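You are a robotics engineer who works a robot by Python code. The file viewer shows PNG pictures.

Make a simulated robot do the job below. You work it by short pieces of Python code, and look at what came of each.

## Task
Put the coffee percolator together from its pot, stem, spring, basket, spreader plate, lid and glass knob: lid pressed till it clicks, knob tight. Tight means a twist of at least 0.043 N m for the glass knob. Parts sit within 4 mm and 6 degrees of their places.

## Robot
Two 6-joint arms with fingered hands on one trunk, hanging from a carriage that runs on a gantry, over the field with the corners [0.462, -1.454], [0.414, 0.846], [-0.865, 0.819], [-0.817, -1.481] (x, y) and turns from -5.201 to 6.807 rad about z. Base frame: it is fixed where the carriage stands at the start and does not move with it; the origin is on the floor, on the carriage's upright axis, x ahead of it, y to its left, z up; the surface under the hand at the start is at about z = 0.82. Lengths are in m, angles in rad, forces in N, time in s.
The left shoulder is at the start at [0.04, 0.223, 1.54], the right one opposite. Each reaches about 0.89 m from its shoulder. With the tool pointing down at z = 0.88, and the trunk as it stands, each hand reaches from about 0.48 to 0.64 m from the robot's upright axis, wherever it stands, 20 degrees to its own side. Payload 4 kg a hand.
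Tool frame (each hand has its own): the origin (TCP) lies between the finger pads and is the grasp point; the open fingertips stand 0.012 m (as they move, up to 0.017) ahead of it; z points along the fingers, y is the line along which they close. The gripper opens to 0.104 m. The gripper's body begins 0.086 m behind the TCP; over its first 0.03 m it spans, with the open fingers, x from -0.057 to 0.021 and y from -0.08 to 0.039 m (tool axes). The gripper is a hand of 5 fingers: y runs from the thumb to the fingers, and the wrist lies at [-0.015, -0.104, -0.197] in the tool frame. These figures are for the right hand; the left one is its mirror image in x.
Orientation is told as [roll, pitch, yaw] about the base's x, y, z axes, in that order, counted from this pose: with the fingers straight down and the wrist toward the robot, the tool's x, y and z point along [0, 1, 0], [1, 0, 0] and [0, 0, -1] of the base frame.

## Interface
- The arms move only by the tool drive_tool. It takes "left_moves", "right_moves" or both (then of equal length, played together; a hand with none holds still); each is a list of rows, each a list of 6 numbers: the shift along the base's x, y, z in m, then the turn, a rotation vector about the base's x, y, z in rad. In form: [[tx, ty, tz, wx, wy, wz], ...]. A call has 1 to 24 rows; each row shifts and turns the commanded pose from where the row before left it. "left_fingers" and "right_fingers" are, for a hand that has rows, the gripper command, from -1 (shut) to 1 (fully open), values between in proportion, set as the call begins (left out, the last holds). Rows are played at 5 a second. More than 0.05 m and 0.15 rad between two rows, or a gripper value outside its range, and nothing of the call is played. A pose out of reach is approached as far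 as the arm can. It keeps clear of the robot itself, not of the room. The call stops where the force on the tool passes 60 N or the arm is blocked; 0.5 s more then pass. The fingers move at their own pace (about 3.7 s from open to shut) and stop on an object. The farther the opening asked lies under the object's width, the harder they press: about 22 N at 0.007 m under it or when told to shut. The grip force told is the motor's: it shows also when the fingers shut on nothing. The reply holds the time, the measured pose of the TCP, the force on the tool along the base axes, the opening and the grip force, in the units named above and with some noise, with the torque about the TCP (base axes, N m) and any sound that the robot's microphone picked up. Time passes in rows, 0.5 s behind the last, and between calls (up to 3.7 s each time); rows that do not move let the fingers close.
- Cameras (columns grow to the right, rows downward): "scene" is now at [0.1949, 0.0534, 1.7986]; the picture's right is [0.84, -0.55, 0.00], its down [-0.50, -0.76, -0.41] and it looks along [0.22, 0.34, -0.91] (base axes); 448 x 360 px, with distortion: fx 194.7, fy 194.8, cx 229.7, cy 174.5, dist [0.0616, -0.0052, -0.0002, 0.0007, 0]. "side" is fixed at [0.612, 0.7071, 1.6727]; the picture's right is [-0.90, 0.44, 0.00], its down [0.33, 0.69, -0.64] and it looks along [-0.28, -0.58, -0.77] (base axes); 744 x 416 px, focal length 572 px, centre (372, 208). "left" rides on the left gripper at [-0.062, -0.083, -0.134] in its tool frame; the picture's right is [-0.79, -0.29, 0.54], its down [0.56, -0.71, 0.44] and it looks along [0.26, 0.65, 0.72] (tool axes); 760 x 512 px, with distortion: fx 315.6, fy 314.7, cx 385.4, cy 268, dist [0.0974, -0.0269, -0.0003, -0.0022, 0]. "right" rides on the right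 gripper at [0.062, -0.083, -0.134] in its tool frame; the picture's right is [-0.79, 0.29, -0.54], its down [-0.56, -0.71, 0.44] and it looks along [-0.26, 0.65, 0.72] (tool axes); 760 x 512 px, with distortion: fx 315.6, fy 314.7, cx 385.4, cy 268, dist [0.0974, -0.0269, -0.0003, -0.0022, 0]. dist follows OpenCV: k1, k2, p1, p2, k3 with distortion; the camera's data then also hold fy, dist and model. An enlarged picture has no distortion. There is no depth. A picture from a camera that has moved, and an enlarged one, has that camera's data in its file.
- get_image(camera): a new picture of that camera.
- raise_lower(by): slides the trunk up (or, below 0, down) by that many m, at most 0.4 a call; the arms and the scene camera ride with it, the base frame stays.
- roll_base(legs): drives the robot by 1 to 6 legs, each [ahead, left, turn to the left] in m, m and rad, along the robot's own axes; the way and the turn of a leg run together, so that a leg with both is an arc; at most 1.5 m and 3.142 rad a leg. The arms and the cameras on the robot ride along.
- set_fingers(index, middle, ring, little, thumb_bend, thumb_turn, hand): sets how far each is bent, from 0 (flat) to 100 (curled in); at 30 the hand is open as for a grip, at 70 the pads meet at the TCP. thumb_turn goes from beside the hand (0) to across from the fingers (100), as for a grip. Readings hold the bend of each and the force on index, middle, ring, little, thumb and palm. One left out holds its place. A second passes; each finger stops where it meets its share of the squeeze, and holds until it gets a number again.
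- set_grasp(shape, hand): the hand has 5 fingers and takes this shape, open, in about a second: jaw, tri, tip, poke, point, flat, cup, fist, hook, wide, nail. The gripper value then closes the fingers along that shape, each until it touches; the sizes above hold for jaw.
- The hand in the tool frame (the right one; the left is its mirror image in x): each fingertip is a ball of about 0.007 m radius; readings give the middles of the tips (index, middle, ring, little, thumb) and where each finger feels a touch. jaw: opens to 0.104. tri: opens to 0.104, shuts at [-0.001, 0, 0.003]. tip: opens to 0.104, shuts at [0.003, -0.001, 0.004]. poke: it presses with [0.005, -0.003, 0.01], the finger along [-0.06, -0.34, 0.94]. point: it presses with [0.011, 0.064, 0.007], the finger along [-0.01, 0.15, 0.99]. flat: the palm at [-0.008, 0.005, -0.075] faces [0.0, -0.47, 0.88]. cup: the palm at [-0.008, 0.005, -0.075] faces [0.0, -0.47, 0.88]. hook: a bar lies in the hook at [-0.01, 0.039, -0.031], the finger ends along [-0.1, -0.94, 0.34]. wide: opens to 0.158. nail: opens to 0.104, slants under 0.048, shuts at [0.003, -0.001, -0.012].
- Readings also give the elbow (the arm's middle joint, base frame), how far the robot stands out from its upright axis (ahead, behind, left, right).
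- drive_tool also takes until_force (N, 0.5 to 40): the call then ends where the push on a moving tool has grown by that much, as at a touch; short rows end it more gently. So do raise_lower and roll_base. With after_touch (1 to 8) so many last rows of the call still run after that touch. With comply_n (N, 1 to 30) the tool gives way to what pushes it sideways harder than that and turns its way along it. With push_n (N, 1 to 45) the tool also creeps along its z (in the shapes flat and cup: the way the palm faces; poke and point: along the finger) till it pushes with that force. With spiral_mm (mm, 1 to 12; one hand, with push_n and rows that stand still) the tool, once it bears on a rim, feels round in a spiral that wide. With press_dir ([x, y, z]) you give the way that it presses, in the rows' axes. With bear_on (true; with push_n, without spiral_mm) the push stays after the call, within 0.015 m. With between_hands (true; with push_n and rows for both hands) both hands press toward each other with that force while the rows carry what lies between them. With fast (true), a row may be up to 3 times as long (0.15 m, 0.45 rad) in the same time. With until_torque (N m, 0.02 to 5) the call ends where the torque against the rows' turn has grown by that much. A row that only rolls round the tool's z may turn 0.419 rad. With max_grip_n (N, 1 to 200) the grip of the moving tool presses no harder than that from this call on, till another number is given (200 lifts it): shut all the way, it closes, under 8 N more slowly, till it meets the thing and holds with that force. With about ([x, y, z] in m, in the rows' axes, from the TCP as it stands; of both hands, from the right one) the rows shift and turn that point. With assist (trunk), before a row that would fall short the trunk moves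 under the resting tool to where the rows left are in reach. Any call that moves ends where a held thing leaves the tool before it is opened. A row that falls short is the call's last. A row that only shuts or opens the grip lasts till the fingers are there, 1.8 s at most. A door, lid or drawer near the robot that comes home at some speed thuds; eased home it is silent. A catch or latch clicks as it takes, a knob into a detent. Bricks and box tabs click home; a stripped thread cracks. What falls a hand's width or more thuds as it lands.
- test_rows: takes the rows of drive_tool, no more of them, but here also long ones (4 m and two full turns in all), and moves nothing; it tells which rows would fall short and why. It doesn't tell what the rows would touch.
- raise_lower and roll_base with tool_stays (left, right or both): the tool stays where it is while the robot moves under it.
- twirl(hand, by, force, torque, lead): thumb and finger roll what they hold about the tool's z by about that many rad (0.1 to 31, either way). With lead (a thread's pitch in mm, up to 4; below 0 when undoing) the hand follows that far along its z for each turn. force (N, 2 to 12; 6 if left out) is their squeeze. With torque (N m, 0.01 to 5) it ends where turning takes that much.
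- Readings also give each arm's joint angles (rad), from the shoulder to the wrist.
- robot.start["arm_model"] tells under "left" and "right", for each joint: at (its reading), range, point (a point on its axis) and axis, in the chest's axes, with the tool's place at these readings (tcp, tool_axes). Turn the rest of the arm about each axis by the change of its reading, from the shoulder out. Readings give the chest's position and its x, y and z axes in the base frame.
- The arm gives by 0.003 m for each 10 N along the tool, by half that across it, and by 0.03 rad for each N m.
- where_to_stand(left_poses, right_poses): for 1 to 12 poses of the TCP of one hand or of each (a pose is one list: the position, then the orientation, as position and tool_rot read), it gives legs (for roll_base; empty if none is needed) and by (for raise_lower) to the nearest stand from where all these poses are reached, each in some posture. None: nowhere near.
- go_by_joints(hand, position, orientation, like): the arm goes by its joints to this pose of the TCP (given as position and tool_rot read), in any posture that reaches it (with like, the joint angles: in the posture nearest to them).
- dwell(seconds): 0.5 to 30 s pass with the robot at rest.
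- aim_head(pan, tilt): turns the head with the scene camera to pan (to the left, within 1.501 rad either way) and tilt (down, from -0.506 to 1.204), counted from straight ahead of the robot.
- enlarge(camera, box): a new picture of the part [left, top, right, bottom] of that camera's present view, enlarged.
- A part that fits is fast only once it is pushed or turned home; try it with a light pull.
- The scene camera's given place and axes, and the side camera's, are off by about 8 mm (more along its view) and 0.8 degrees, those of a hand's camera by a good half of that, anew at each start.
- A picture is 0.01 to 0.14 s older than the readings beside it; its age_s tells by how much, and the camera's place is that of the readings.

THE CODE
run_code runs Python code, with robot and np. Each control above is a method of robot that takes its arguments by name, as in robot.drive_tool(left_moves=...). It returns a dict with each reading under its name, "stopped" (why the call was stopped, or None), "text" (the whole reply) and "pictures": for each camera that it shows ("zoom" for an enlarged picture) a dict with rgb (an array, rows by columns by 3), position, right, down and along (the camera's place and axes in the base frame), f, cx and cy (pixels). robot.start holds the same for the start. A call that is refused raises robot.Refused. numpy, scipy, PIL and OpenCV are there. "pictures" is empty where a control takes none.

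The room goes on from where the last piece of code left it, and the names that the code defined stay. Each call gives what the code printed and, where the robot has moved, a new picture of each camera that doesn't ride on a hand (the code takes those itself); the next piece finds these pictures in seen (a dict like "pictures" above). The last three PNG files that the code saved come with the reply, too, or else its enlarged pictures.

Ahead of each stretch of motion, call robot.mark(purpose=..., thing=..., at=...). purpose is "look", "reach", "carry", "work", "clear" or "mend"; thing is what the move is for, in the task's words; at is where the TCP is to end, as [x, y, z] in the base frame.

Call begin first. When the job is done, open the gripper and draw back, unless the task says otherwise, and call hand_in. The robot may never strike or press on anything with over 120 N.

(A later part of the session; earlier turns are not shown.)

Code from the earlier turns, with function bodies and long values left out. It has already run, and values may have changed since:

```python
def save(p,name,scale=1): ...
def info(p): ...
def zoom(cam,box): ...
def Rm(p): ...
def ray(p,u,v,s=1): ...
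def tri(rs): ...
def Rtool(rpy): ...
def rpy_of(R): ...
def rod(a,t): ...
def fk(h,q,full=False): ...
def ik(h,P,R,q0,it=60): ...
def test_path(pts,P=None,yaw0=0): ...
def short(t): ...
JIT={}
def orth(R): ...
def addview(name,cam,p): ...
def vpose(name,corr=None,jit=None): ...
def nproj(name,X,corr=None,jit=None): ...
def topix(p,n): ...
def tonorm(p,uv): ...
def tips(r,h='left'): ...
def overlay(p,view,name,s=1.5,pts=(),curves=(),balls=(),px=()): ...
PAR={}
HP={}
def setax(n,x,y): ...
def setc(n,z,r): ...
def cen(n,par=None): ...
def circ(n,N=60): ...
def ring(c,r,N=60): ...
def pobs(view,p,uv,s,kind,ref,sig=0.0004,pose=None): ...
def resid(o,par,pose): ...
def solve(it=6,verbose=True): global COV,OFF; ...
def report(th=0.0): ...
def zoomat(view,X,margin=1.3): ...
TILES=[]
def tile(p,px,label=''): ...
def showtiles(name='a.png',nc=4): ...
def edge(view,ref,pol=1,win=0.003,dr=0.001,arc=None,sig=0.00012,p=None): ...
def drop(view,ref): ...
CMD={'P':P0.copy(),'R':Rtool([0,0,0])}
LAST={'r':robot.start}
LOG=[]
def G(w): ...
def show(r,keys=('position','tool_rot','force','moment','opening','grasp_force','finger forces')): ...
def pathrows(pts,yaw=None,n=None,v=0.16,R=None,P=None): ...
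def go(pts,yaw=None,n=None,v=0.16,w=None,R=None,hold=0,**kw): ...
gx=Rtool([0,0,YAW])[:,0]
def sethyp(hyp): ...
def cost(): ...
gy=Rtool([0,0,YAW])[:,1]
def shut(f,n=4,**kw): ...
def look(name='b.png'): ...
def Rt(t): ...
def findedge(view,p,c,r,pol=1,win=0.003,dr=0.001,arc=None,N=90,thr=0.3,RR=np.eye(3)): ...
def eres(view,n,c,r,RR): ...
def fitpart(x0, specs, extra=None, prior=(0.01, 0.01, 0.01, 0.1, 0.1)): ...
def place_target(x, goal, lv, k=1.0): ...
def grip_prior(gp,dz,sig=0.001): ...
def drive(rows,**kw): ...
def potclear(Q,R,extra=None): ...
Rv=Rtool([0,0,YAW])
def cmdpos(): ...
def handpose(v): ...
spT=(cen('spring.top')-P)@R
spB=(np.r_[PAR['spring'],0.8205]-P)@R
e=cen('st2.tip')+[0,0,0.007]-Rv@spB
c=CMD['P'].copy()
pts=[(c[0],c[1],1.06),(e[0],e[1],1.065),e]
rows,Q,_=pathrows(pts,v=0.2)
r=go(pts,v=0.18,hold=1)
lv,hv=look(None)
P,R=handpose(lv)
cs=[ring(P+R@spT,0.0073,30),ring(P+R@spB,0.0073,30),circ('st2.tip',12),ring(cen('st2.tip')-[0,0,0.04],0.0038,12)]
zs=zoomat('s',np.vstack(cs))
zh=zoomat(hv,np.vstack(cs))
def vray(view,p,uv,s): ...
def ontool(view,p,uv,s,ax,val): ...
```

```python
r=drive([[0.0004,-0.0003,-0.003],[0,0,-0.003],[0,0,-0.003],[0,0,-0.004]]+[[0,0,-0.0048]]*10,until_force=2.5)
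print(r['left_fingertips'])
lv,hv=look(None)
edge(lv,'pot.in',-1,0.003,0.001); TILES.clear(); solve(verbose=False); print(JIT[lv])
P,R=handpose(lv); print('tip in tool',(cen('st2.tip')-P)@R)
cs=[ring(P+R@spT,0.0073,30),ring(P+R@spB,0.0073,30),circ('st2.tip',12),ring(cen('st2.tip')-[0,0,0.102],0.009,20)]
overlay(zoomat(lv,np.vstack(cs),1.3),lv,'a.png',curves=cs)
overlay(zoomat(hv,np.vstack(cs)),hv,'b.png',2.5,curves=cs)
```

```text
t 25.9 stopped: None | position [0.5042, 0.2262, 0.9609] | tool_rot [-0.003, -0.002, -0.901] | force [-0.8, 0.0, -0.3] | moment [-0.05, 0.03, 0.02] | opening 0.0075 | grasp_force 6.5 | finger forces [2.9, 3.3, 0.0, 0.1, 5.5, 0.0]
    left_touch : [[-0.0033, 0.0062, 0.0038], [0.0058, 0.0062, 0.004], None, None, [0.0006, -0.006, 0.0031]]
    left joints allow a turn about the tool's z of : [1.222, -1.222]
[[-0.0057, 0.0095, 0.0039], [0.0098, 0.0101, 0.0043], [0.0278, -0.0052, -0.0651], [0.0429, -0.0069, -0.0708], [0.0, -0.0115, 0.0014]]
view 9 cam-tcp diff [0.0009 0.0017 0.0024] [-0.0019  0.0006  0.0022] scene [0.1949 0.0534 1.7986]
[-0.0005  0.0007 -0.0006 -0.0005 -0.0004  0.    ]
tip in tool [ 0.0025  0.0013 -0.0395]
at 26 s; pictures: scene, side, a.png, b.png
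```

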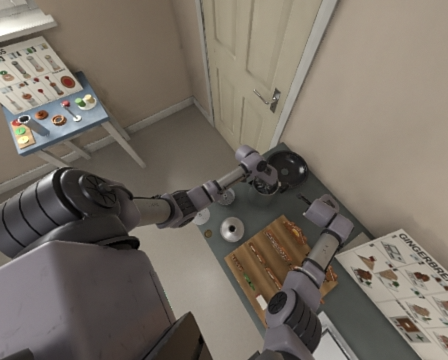

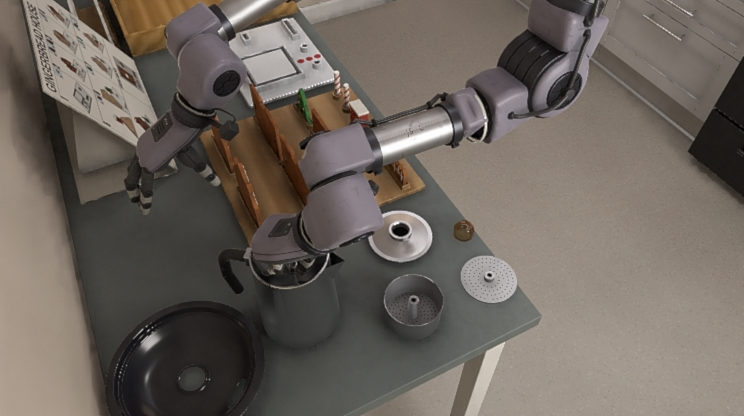

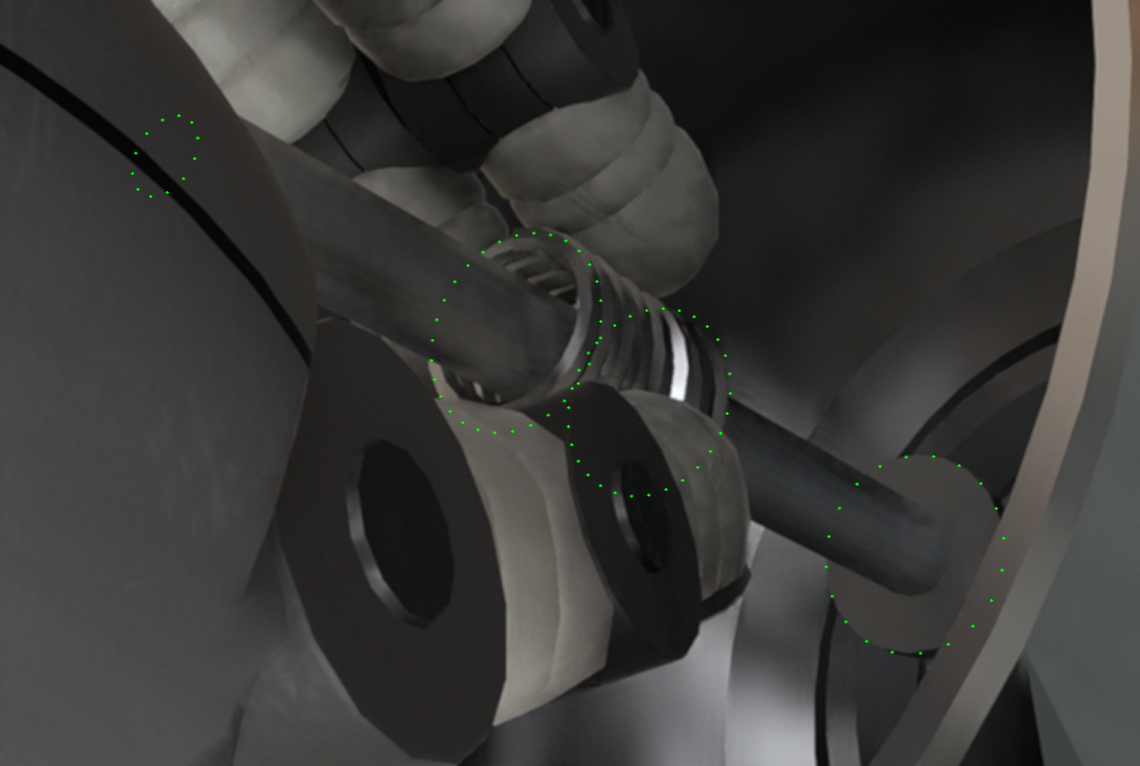

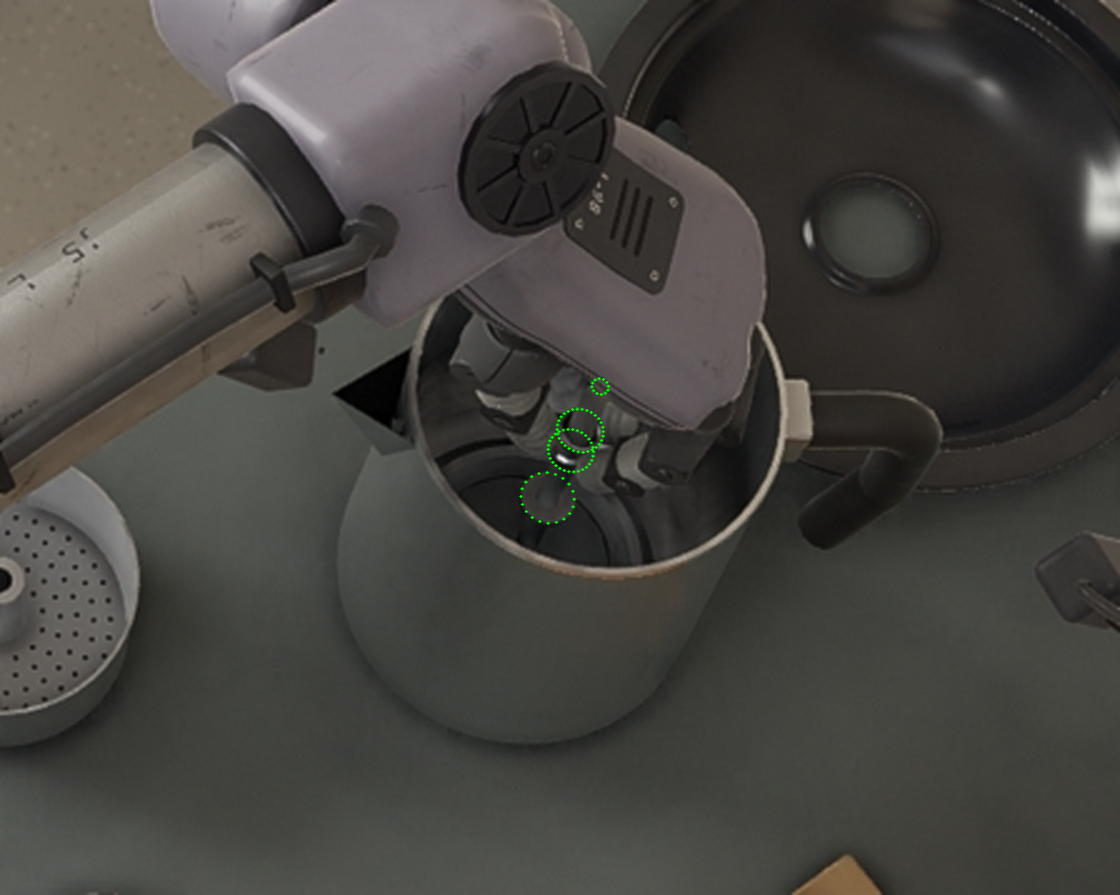

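```python
bp=np.r_[PAR['bask'],0.893]-0.0018*gx-0.0010*gy
c=CMD['P'].copy(); pts=[(c[0],c[1],0.99),(c[0],c[1],1.055),(bp[0],bp[1],1.05),bp]
rows,Q,_=pathrows(pts,v=0.19); print(np.c_[Q,potclear(Q,Rv)]); print(cen('bask.hole'),PAR['bask.rim'])
robot.mark(purpose='clear',thing='spring',at=[float(c[0]),float(c[1]),1.03])
r=drive([[0,0,0]],left_fingers=G(0.022))
robot.mark(purpose='reach',thing='basket',at=[float(bp[0]),float(bp[1]),0.864])
r=go(pts,v=0.19,w=0.028)
lv,hv=look()
edge(lv,'bask.rim',1,0.003,0.001); edge(lv,'bask.hole',-1,0.003,0.0003); edge(lv,'lid.rim',1,0.003,0.001); edge(lv,'lid.col',1,0.003,0.001); edge(lv,'spread.rim',1,0.003,0.001); edge(hv,'pot.in',-1,0.002,0.001)
edge('s','st2.tip',1,0.003,0.0003); edge(hv,'st2.tip',1,0.003,0.0003); drop('h6','st2.tip'); showtiles(); solve(verbose=False); print(JIT[lv],cen('st2.tip'),cost())
P,R=handpose(lv); print('tube in tool',(cen('bask.hole')-P)@R,bp)
cs=[circ('st2.tip',12),ring(cen('st2.tip')-[0,0,0.102],0.009,20),ring(cen('st2.tip')-[0,0,0.084],0.0073,20)]
overlay(zoomat(hv,np.vstack(cs)),hv,'c.png',2.5,curves=cs)
```

```text
[[ 0.5051  0.2277  0.9614  0.    ]
 [ 0.5051  0.2277  0.9737  0.    ]
 [ 0.5051  0.2277  1.0013  0.    ]
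 [ 0.4999  0.2304  1.0366 29.    ]
 [ 0.4699  0.2457  1.05   42.    ]
 [ 0.4372  0.2623  1.0527 45.    ]
 [ 0.4045  0.279   1.05   43.    ]
 [ 0.3756  0.2937  1.0334 39.    ]
 [ 0.3562  0.3036  1.004  44.    ]
 [ 0.3456  0.309   0.9692 38.    ]
 [ 0.3405  0.3116  0.9328 51.    ]
 [ 0.3391  0.3123  0.9053 49.    ]
 [ 0.339   0.3124  0.893  52.    ]]
[0.341  0.3127 0.8686] [0.8706 0.0481]
t 27.3 stopped: None | position [0.5041, 0.2264, 0.9611] | tool_rot [-0.001, -0.002, -0.901] | force [0.4, -0.4, 0.0] | moment [0.0, 0.0, -0.01] | opening 0.0246 | grasp_force 0.1 | finger forces [0.1, 0.1, 0.1, 0.0, 0.0, 0.0]
    left_mean force : [-0.04, -0.17, -0.03]
    right_mean force : [0.07, 0.07, -0.14]
    left joints allow a turn about the tool's z of : [1.222, -1.222]
t 30.2 stopped: None | position [0.3395, 0.313, 0.8928] | tool_rot [-0.003, -0.004, -0.901] | force [-0.1, -0.2, 0.1] | moment [0.03, -0.02, 0.02] | opening 0.029 | grasp_force 0.0 | finger forces [0.0, 0.0, 0.1, 0.0, 0.0, 0.0]
    left joints allow a turn about the tool's z of : [1.92, -3.84]
view 10 cam-tcp diff [0.0009 0.0009 0.    ] [-0.0025 -0.0009  0.0017] scene [0.195  0.0534 1.7986]
[-0.0002  0.0003 -0.0003  0.     -0.     -0.    ] [0.5071 0.228  1.0008] (np.float64(111.08758342650042), np.float64(28.407230535193598))
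tube in tool [0.0009 0.0015 0.0245] [0.339  0.3124 0.893 ]
at 30 s; pictures: scene, side, b.png, a.png, c.png
```

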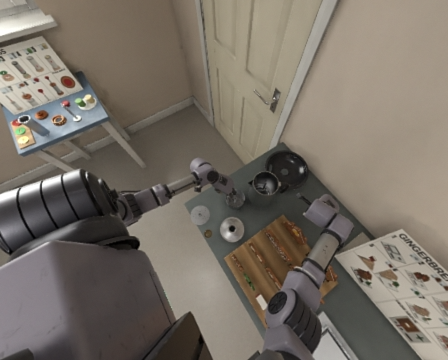

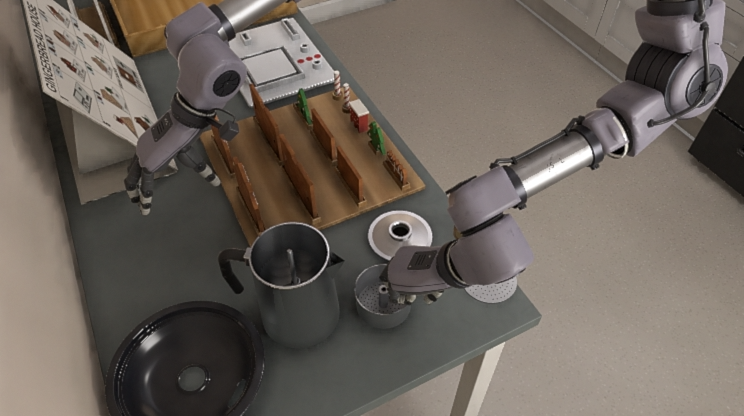

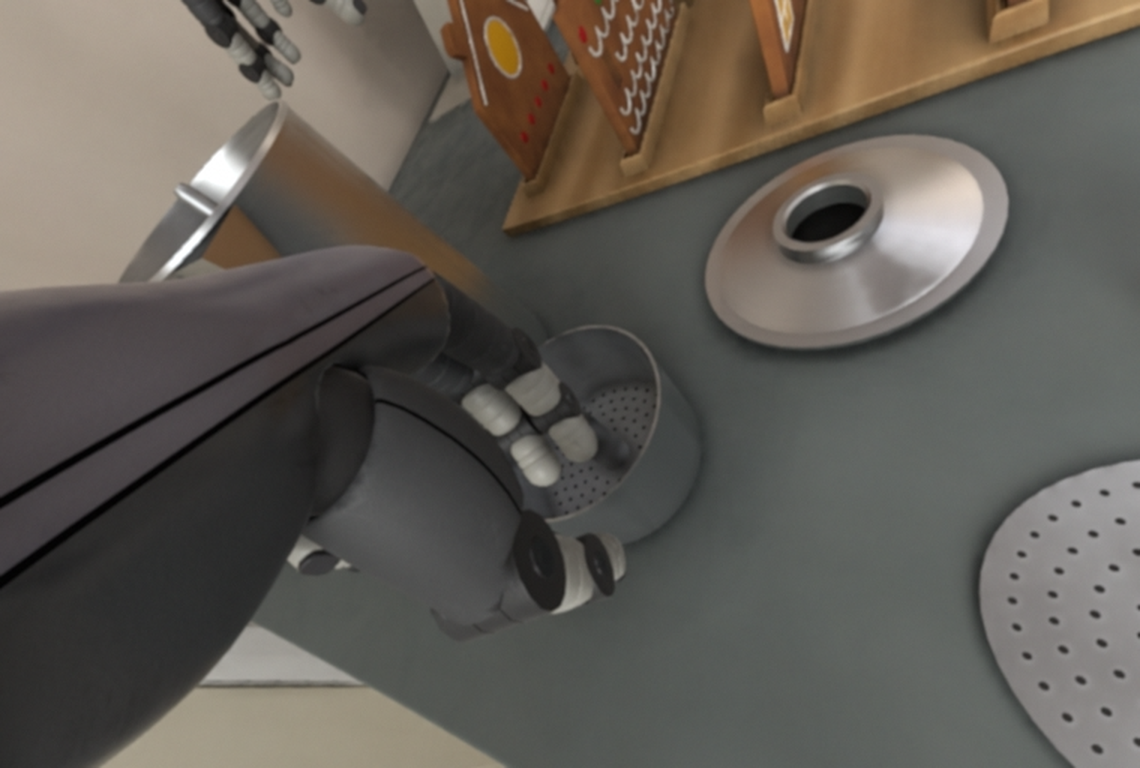

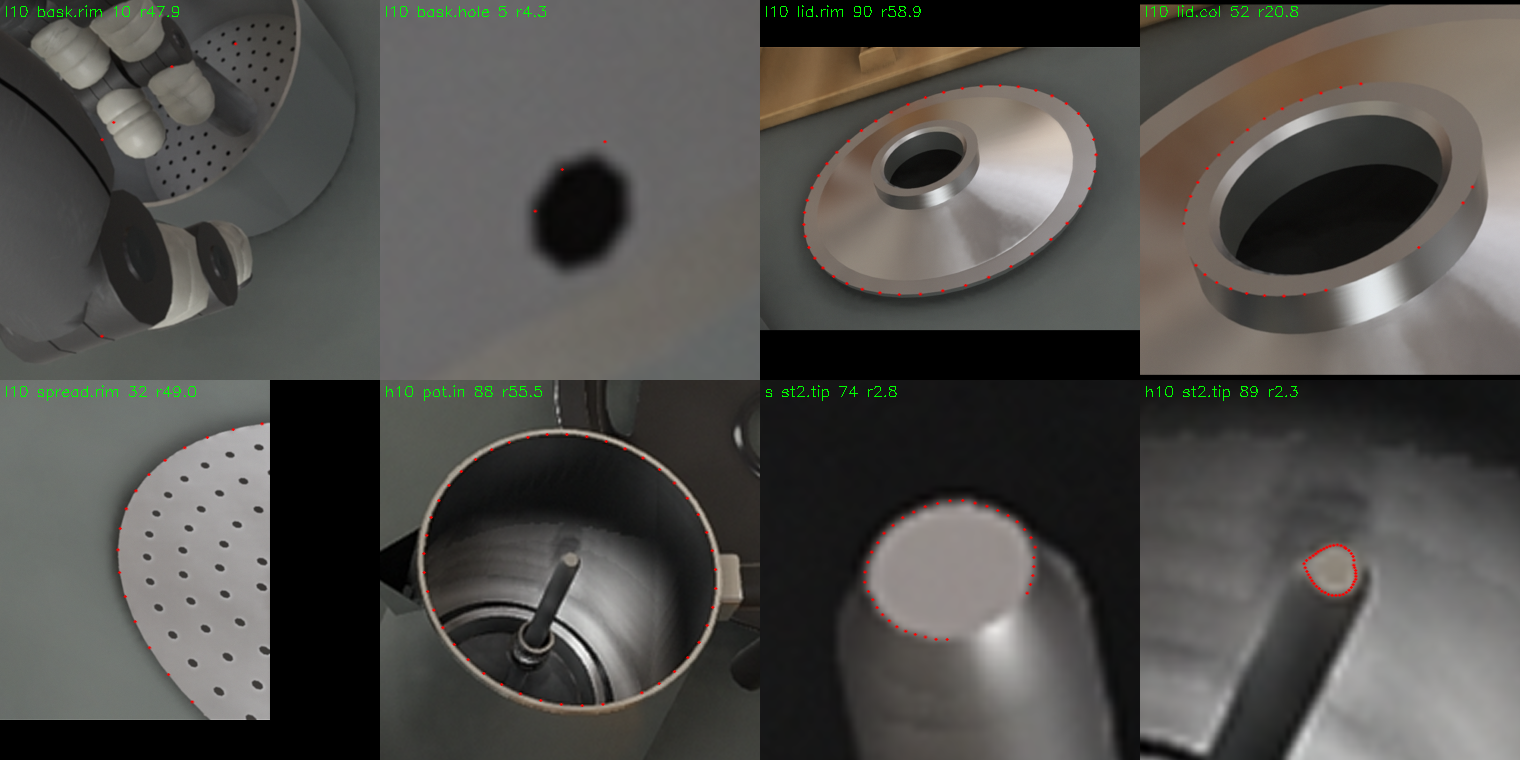

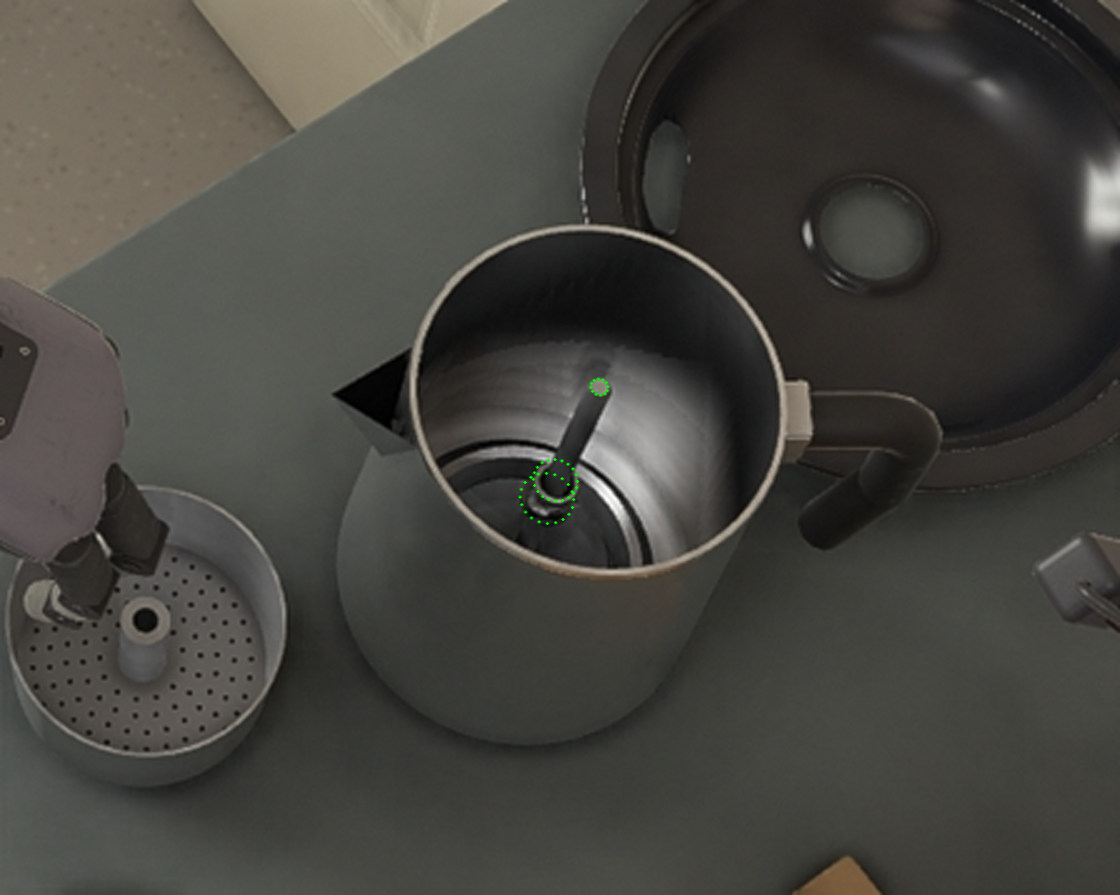

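```python
print(LOG[-1]['text'][:300])
zh=zoomat(hv,np.vstack(cs)); o,d=vray(hv,zh,(145,620),2.5); X=o+d*(0.8686-o[2])/d[2]; print(X)
x=fitpart(np.r_[X,0,0],[(v,0.002,0.0479,1,0.003,None) for v in (lv,hv,'s')]+[(v,0,0.0043,-1,0.002,None) for v in (hv,'s')])
showtiles(); print((x[:3]-P)@R)
cs=[circ('st2.tip',24),ring(cen('st2.tip')-[0,0,0.004],0.0039,24),circ('pot.in',200)]
overlay(zoomat(lv,circ('st2.tip')),lv,'b.png',curves=cs)
```

```text
time_s: 30.2
left_position: [0.3395, 0.313, 0.8928]
left_tool_rot: [-0.003, -0.004, -0.901]
left_force: [-0.1, -0.2, 0.1]
left_moment: [0.03, -0.02, 0.02]
left_opening: 0.029
left_grasp_force: 0.0
left_shape: tri
left_bend: [60.0, 60.0, 95.0, 96.0, 59.0, 100.0]
left_finger forces: [0.0, 0.0, 0.1, 0.
[0.3755 0.2737 0.8686]
fit [ 0.3755  0.2734  0.8685  0.001  -0.0084] +- [0.1 0.1 0.1 5.1 6. ] rms [0.13, 0.37, 0.15, 0.21, 0.14]
[0.0035 0.0537 0.0247]
at 30 s; pictures: a.png, b.png
```

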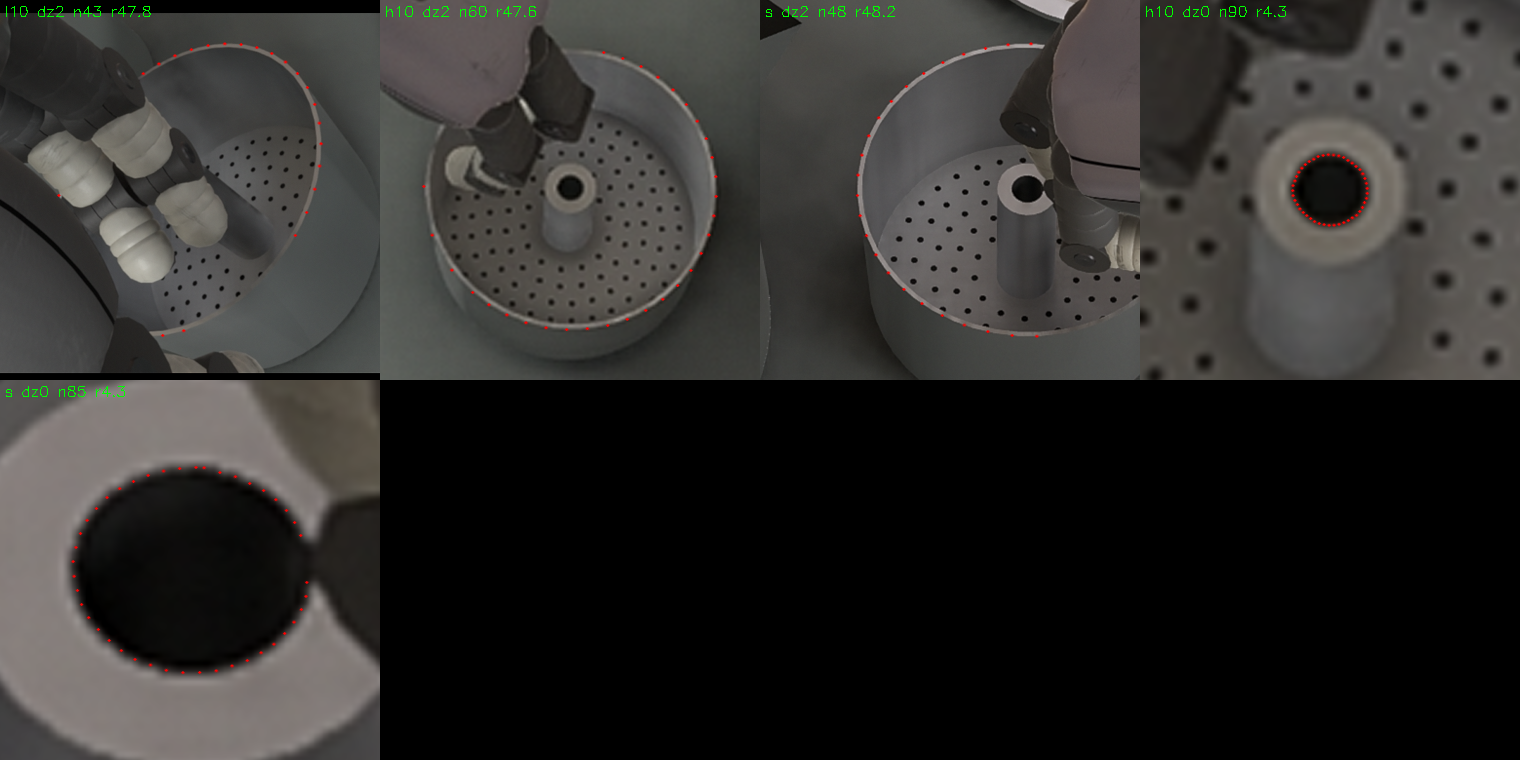

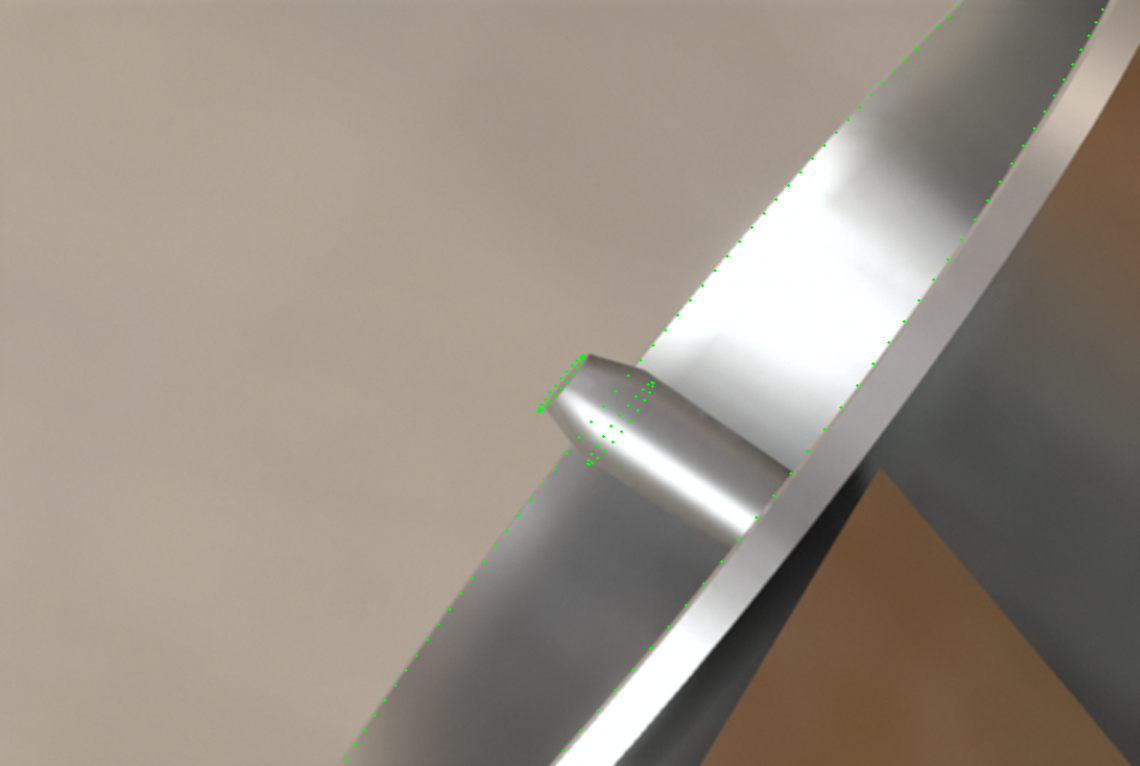

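```python
bk=x[:3].copy(); bp=np.r_[bk[:2],0.8642]-0.0018*gx-0.0010*gy
c=CMD['P'].copy(); pts=[(bp[0],bp[1],0.893),(bp[0],bp[1],0.88),bp]
rows,Q,_=pathrows(pts,n=7); print(Q)
Qf=np.vstack([np.linspace(Q[i],Q[i+1],5) for i in range(len(Q)-1)])
rel=PAR['spout']-(Qf-Q[0])
overlay(zoomat('s',np.vstack([rel,ring(P+[0,0,0.08],0.06)])),'s','a.png',1.5,curves=[rel],balls=[(rel[-1],0.01),(rel[22],0.01)])
overlay(zoomat(hv,np.vstack([rel,ring(P+[0,0,0.08],0.06)])),hv,'b.png',2,curves=[rel],balls=[(rel[-1],0.01),(rel[22],0.01)])
```

```text
[[0.339  0.3124 0.893 ]
 [0.3422 0.3087 0.893 ]
 [0.3495 0.3003 0.8928]
 [0.3592 0.2893 0.8922]
 [0.3689 0.2783 0.8904]
 [0.3735 0.273  0.8802]
 [0.3735 0.273  0.8691]
 [0.3735 0.273  0.8642]]
at 30 s; pictures: a.png, b.png
```

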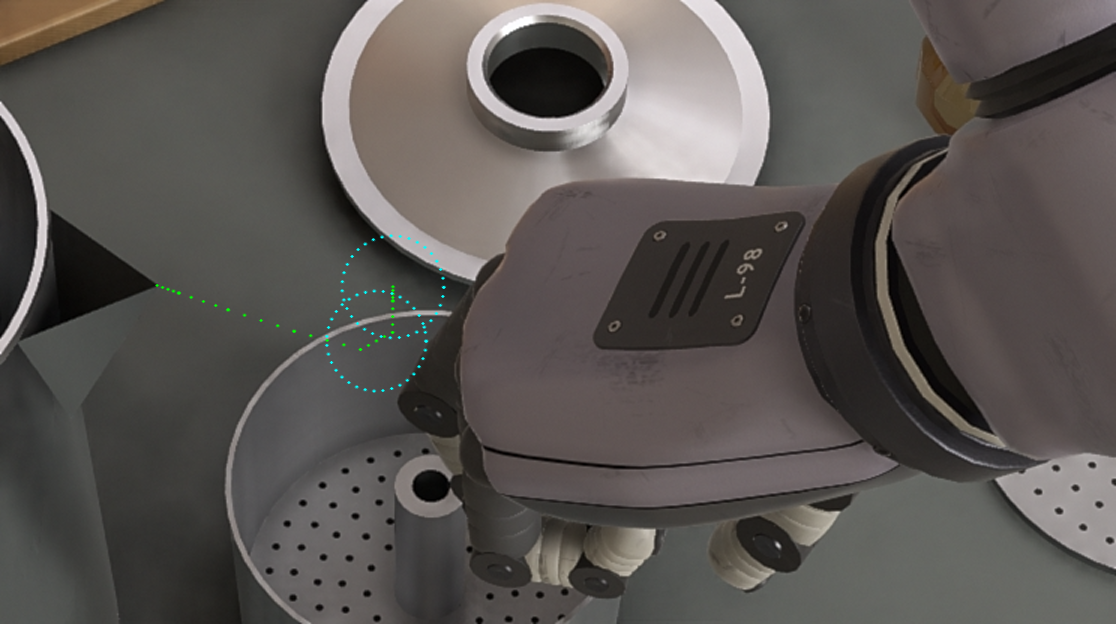

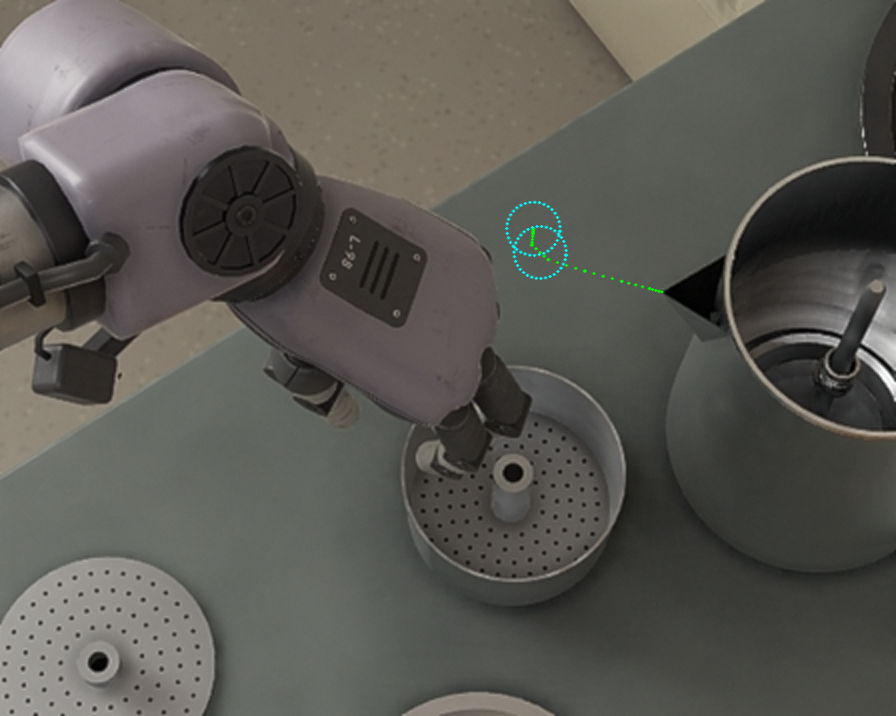

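```python
robot.mark(purpose='reach',thing='basket',at=[float(v) for v in bp])
r=go(pts,n=7,hold=1); print(bp)
lv,hv=look(None)
edge(lv,'lid.rim',1,0.003,0.001); edge(lv,'spread.rim',1,0.003,0.001); solve(verbose=False); P,R=handpose(lv)
x=fitpart(np.r_[bk,0,0],[(v,0.002,0.0479,1,0.003,None) for v in (lv,hv,'s')]+[(lv,0,0.0044,-1,0.002,None)])
showtiles(); print((x[:3]-P)@R)
```

```text
t 32.3 stopped: None | position [0.3776, 0.2741, 0.8806] | tool_rot [-0.003, -0.004, -0.901] | force [-9.4, -0.7, 43.2] | moment [-0.06, 0.33, 0.01] | opening 0.0322 | grasp_force 6.1 | finger forces [22.4, 0.0, 0.0, 0.1, 25.2, 0.0]
    left_touch : [[-0.0068, 0.0188, 0.0112], None, None, None, [-0.001, -0.0229, 0.0091]]
    left joints allow a turn about the tool's z of : [2.094, -3.665]
[0.3735 0.273  0.8642]
view 11 cam-tcp diff [ 0.0013 -0.     -0.0001] [-0.0026  0.0004  0.004 ] scene [0.195  0.0538 1.7989]
fit [ 0.3743  0.2765  0.8677 -0.194  -0.1358] +- [ 0.2  0.2  0.5 14.  15.6] rms [1.1, 1.32]
[-0.0008 -0.004   0.0129]
at 32 s; pictures: scene, side, a.png
```

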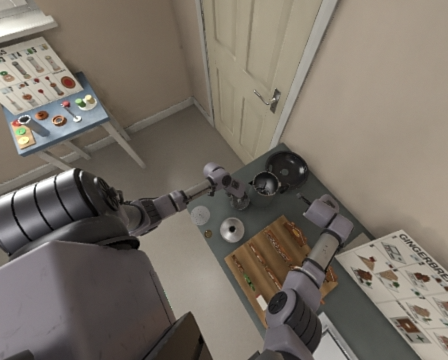

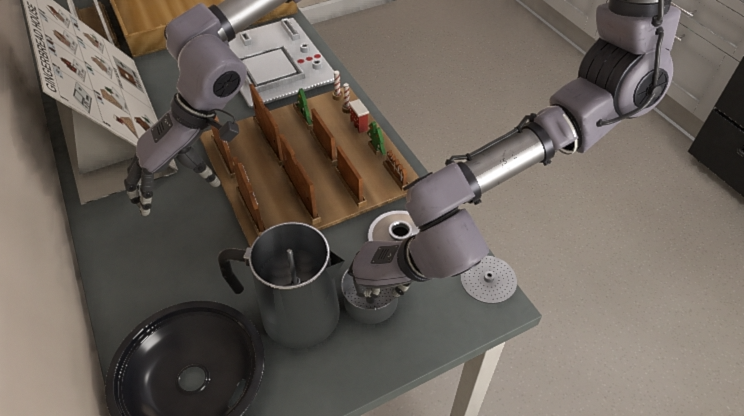

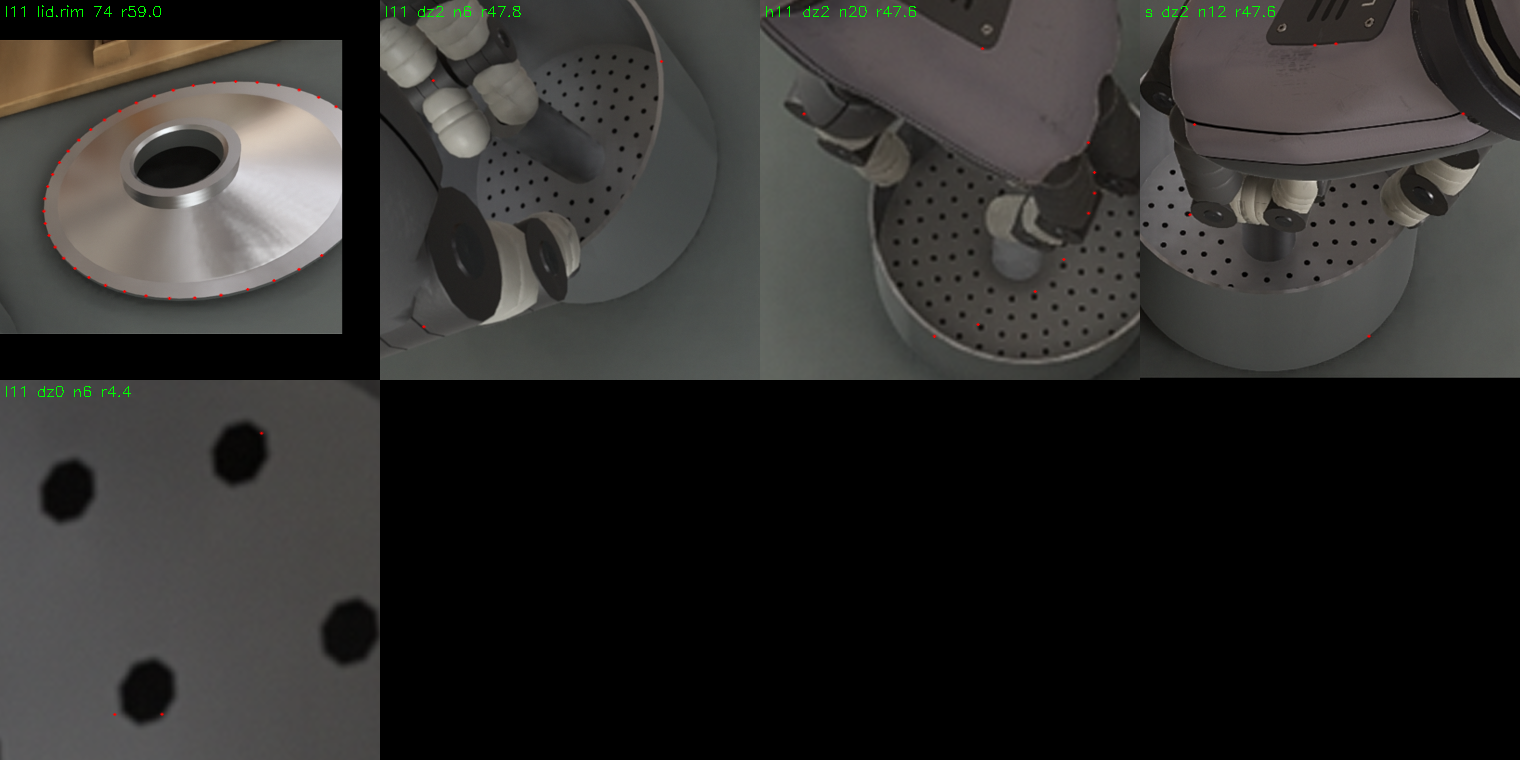

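```python
x=fitpart(np.r_[P+R@[-0.004,0.024,0.012],0,0],[(v,0.002,0.0479,1,0.008,None) for v in (lv,hv,'s')]); xa=x.copy()
TILES.clear(); drop(lv,'lid.rim'); drop(lv,'spread.rim')
up=np.r_[xa[:2],0.892]-0.0018*gx-0.0010*gy; c=CMD['P'].copy()
robot.mark(purpose='mend',thing='basket',at=[float(c[0]),float(c[1]),0.892])
r=go([(c[0]+0.001,c[1],0.892)],n=4,hold=1)
lv,hv=look(None)
edge(lv,'lid.rim',1,0.003,0.001); solve(verbose=False); P,R=handpose(lv)
x=fitpart(np.r_[xa[:3],0,0],[(v,0.002,0.0479,1,0.012,None) for v in (lv,hv,'s')])
showtiles(); print((x[:3]-P)@R)
```

```text
fit [ 0.3909  0.2556  0.8684 -0.0014 -0.0091] +- [ 0.1  0.1  0.4 10.   8. ] rms [0.19, 0.49, 0.26]
t 33.5 stopped: stopped in row 5 (left hand): the held thing left the tool; the commanded pose is now the measured one | position [0.3745, 0.2725, 0.8924] | tool_rot [-0.001, -0.002, -0.901] | force [-0.1, -0.2, 0.4] | moment [-0.01, 0.01, 0.02] | opening 0.0282 | grasp_force 0.2 | finger forces [0.0, 0.0, 0.1, 0.1, 0.1, 0.1]
    left joints allow a turn about the tool's z of : [2.094, -2.269]
    stopped in row 5 (left hand) : the held thing left the tool; the commanded pose is now the measured one
view 12 cam-tcp diff [0.0013 0.0015 0.0005] [-0.0028 -0.0014  0.0023] scene [0.1949 0.0534 1.7984]
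fit [ 0.3927  0.2504  0.8683 -0.0079 -0.0093] +- [ 0.1  0.1  0.4 10.4  9. ] rms [0.18, 0.41, 0.25]
[0.     0.0286 0.0241]
at 33 s; pictures: scene, side, a.png
```

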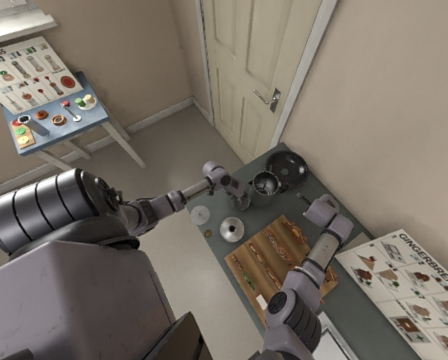

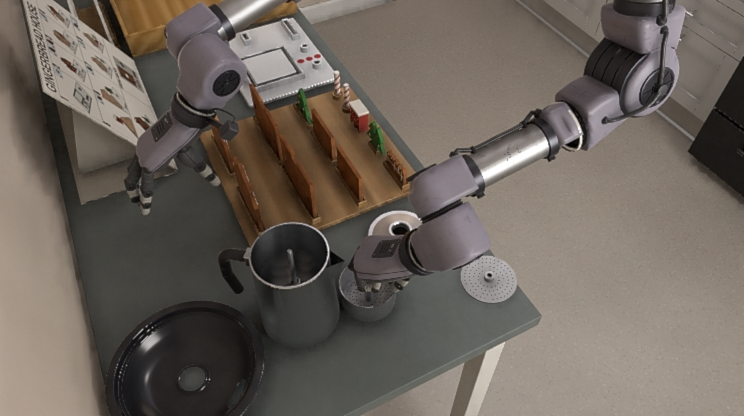

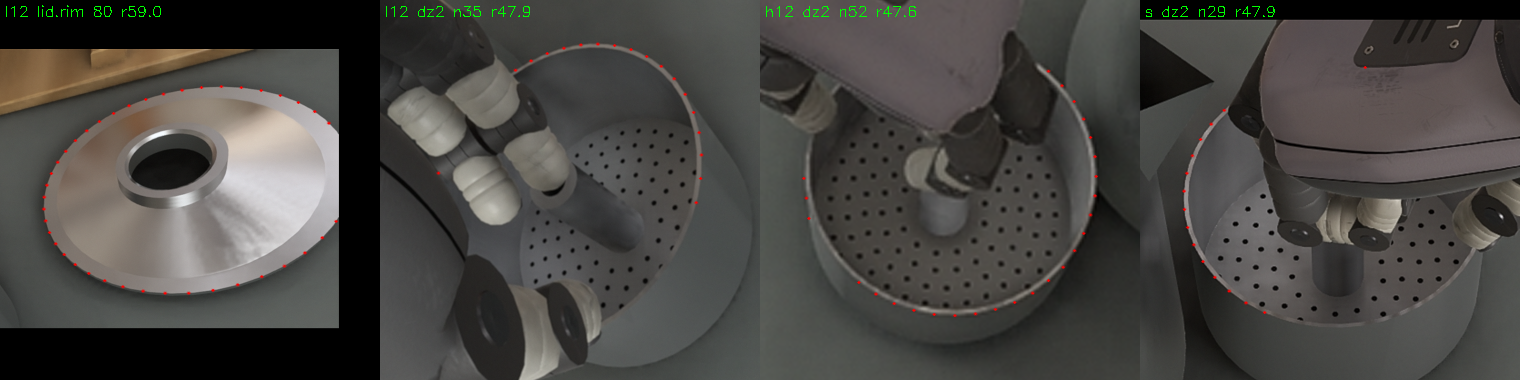

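```python
xb=x.copy(); r=robot.dwell(seconds=0.7); show(r)
lv,hv=look(None)
edge(lv,'lid.rim',1,0.003,0.001); solve(verbose=False); P,R=handpose(lv)
x=fitpart(np.r_[xb[:3],0,0],[(v,0.002,0.0479,1,0.006,None) for v in (lv,hv,'s')])
xp=fitpart(np.r_[cen('pot.in'),0,0],[(v,0,0.0556,-1,0.003,None) for v in (hv,'s')]); print(cen('pot.in'),PAR['spout'])
TILES.clear()
def potpts():
    o=[]
    for z in np.arange(0.822,0.995,0.004): o.append(ring([*PAR['pot'],z],np.interp(z,[0.82,0.985,0.99,0.995],[0.0655,0.057,0.0585,0.0585]),120))
    u=PAR['spout'][:2]-PAR['pot']; u/=np.linalg.norm(u); t=np.array([-u[1],u[0]])
    A=np.r_[PAR['pot']+0.055*u+0.016*t,0.988]; B=np.r_[PAR['pot']+0.055*u-0.016*t,0.988]; C=np.r_[PAR['pot']+0.059*u,0.945]; T=PAR['spout']
    s=[np.linspace(T,E,12) for E in np.vstack([np.linspace(A,C,8),np.linspace(B,C,8)])]
    return np.vstack(o),np.vstack(s)
PB,PS=potpts()
zs=zoomat('s',np.vstack([PS,ring(P+[0,0,0.05],0.07)])); zh=zoomat(hv,np.vstack([PS,ring(P+[0,0,0.05],0.07)]))
overlay(zs,'s','a.png',2,curves=[PS[::2],PB[:120]]); overlay(zh,hv,'b.png',3,curves=[PS[::2],PB[:120]])
```

```text
t 34.2 stopped: None | position [0.3745, 0.2724, 0.8927] | tool_rot [-0.001, -0.002, -0.901] | force [0.8, -0.4, 0.0] | moment [-0.01, -0.02, 0.0] | opening 0.0274 | grasp_force 0.0 | finger forces [0.0, 0.0, 0.0, 0.1, 0.0, 0.0]
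    left_mean force : [0.22, 0.08, 0.15]
    right_mean force : [0.13, -0.19, 0.03]
view 13 cam-tcp diff [0.0013 0.0016 0.0005] [-0.0031 -0.0012  0.0021] scene [0.1949 0.0534 1.7986]
fit [ 0.3928  0.2504  0.8681 -0.0112 -0.0075] +- [0.1 0.1 0.3 7.7 8. ] rms [0.16, 0.4, 0.19]
fit [ 0.5077  0.2276  0.9936 -0.0067 -0.0016] +- [0.1 0.1 0.2 4.1 4.9] rms [0.11, 0.12]
[0.5078 0.2276 0.9935] [0.4399 0.2731 0.9916]
at 34 s; pictures: scene, side, a.png, b.png
```

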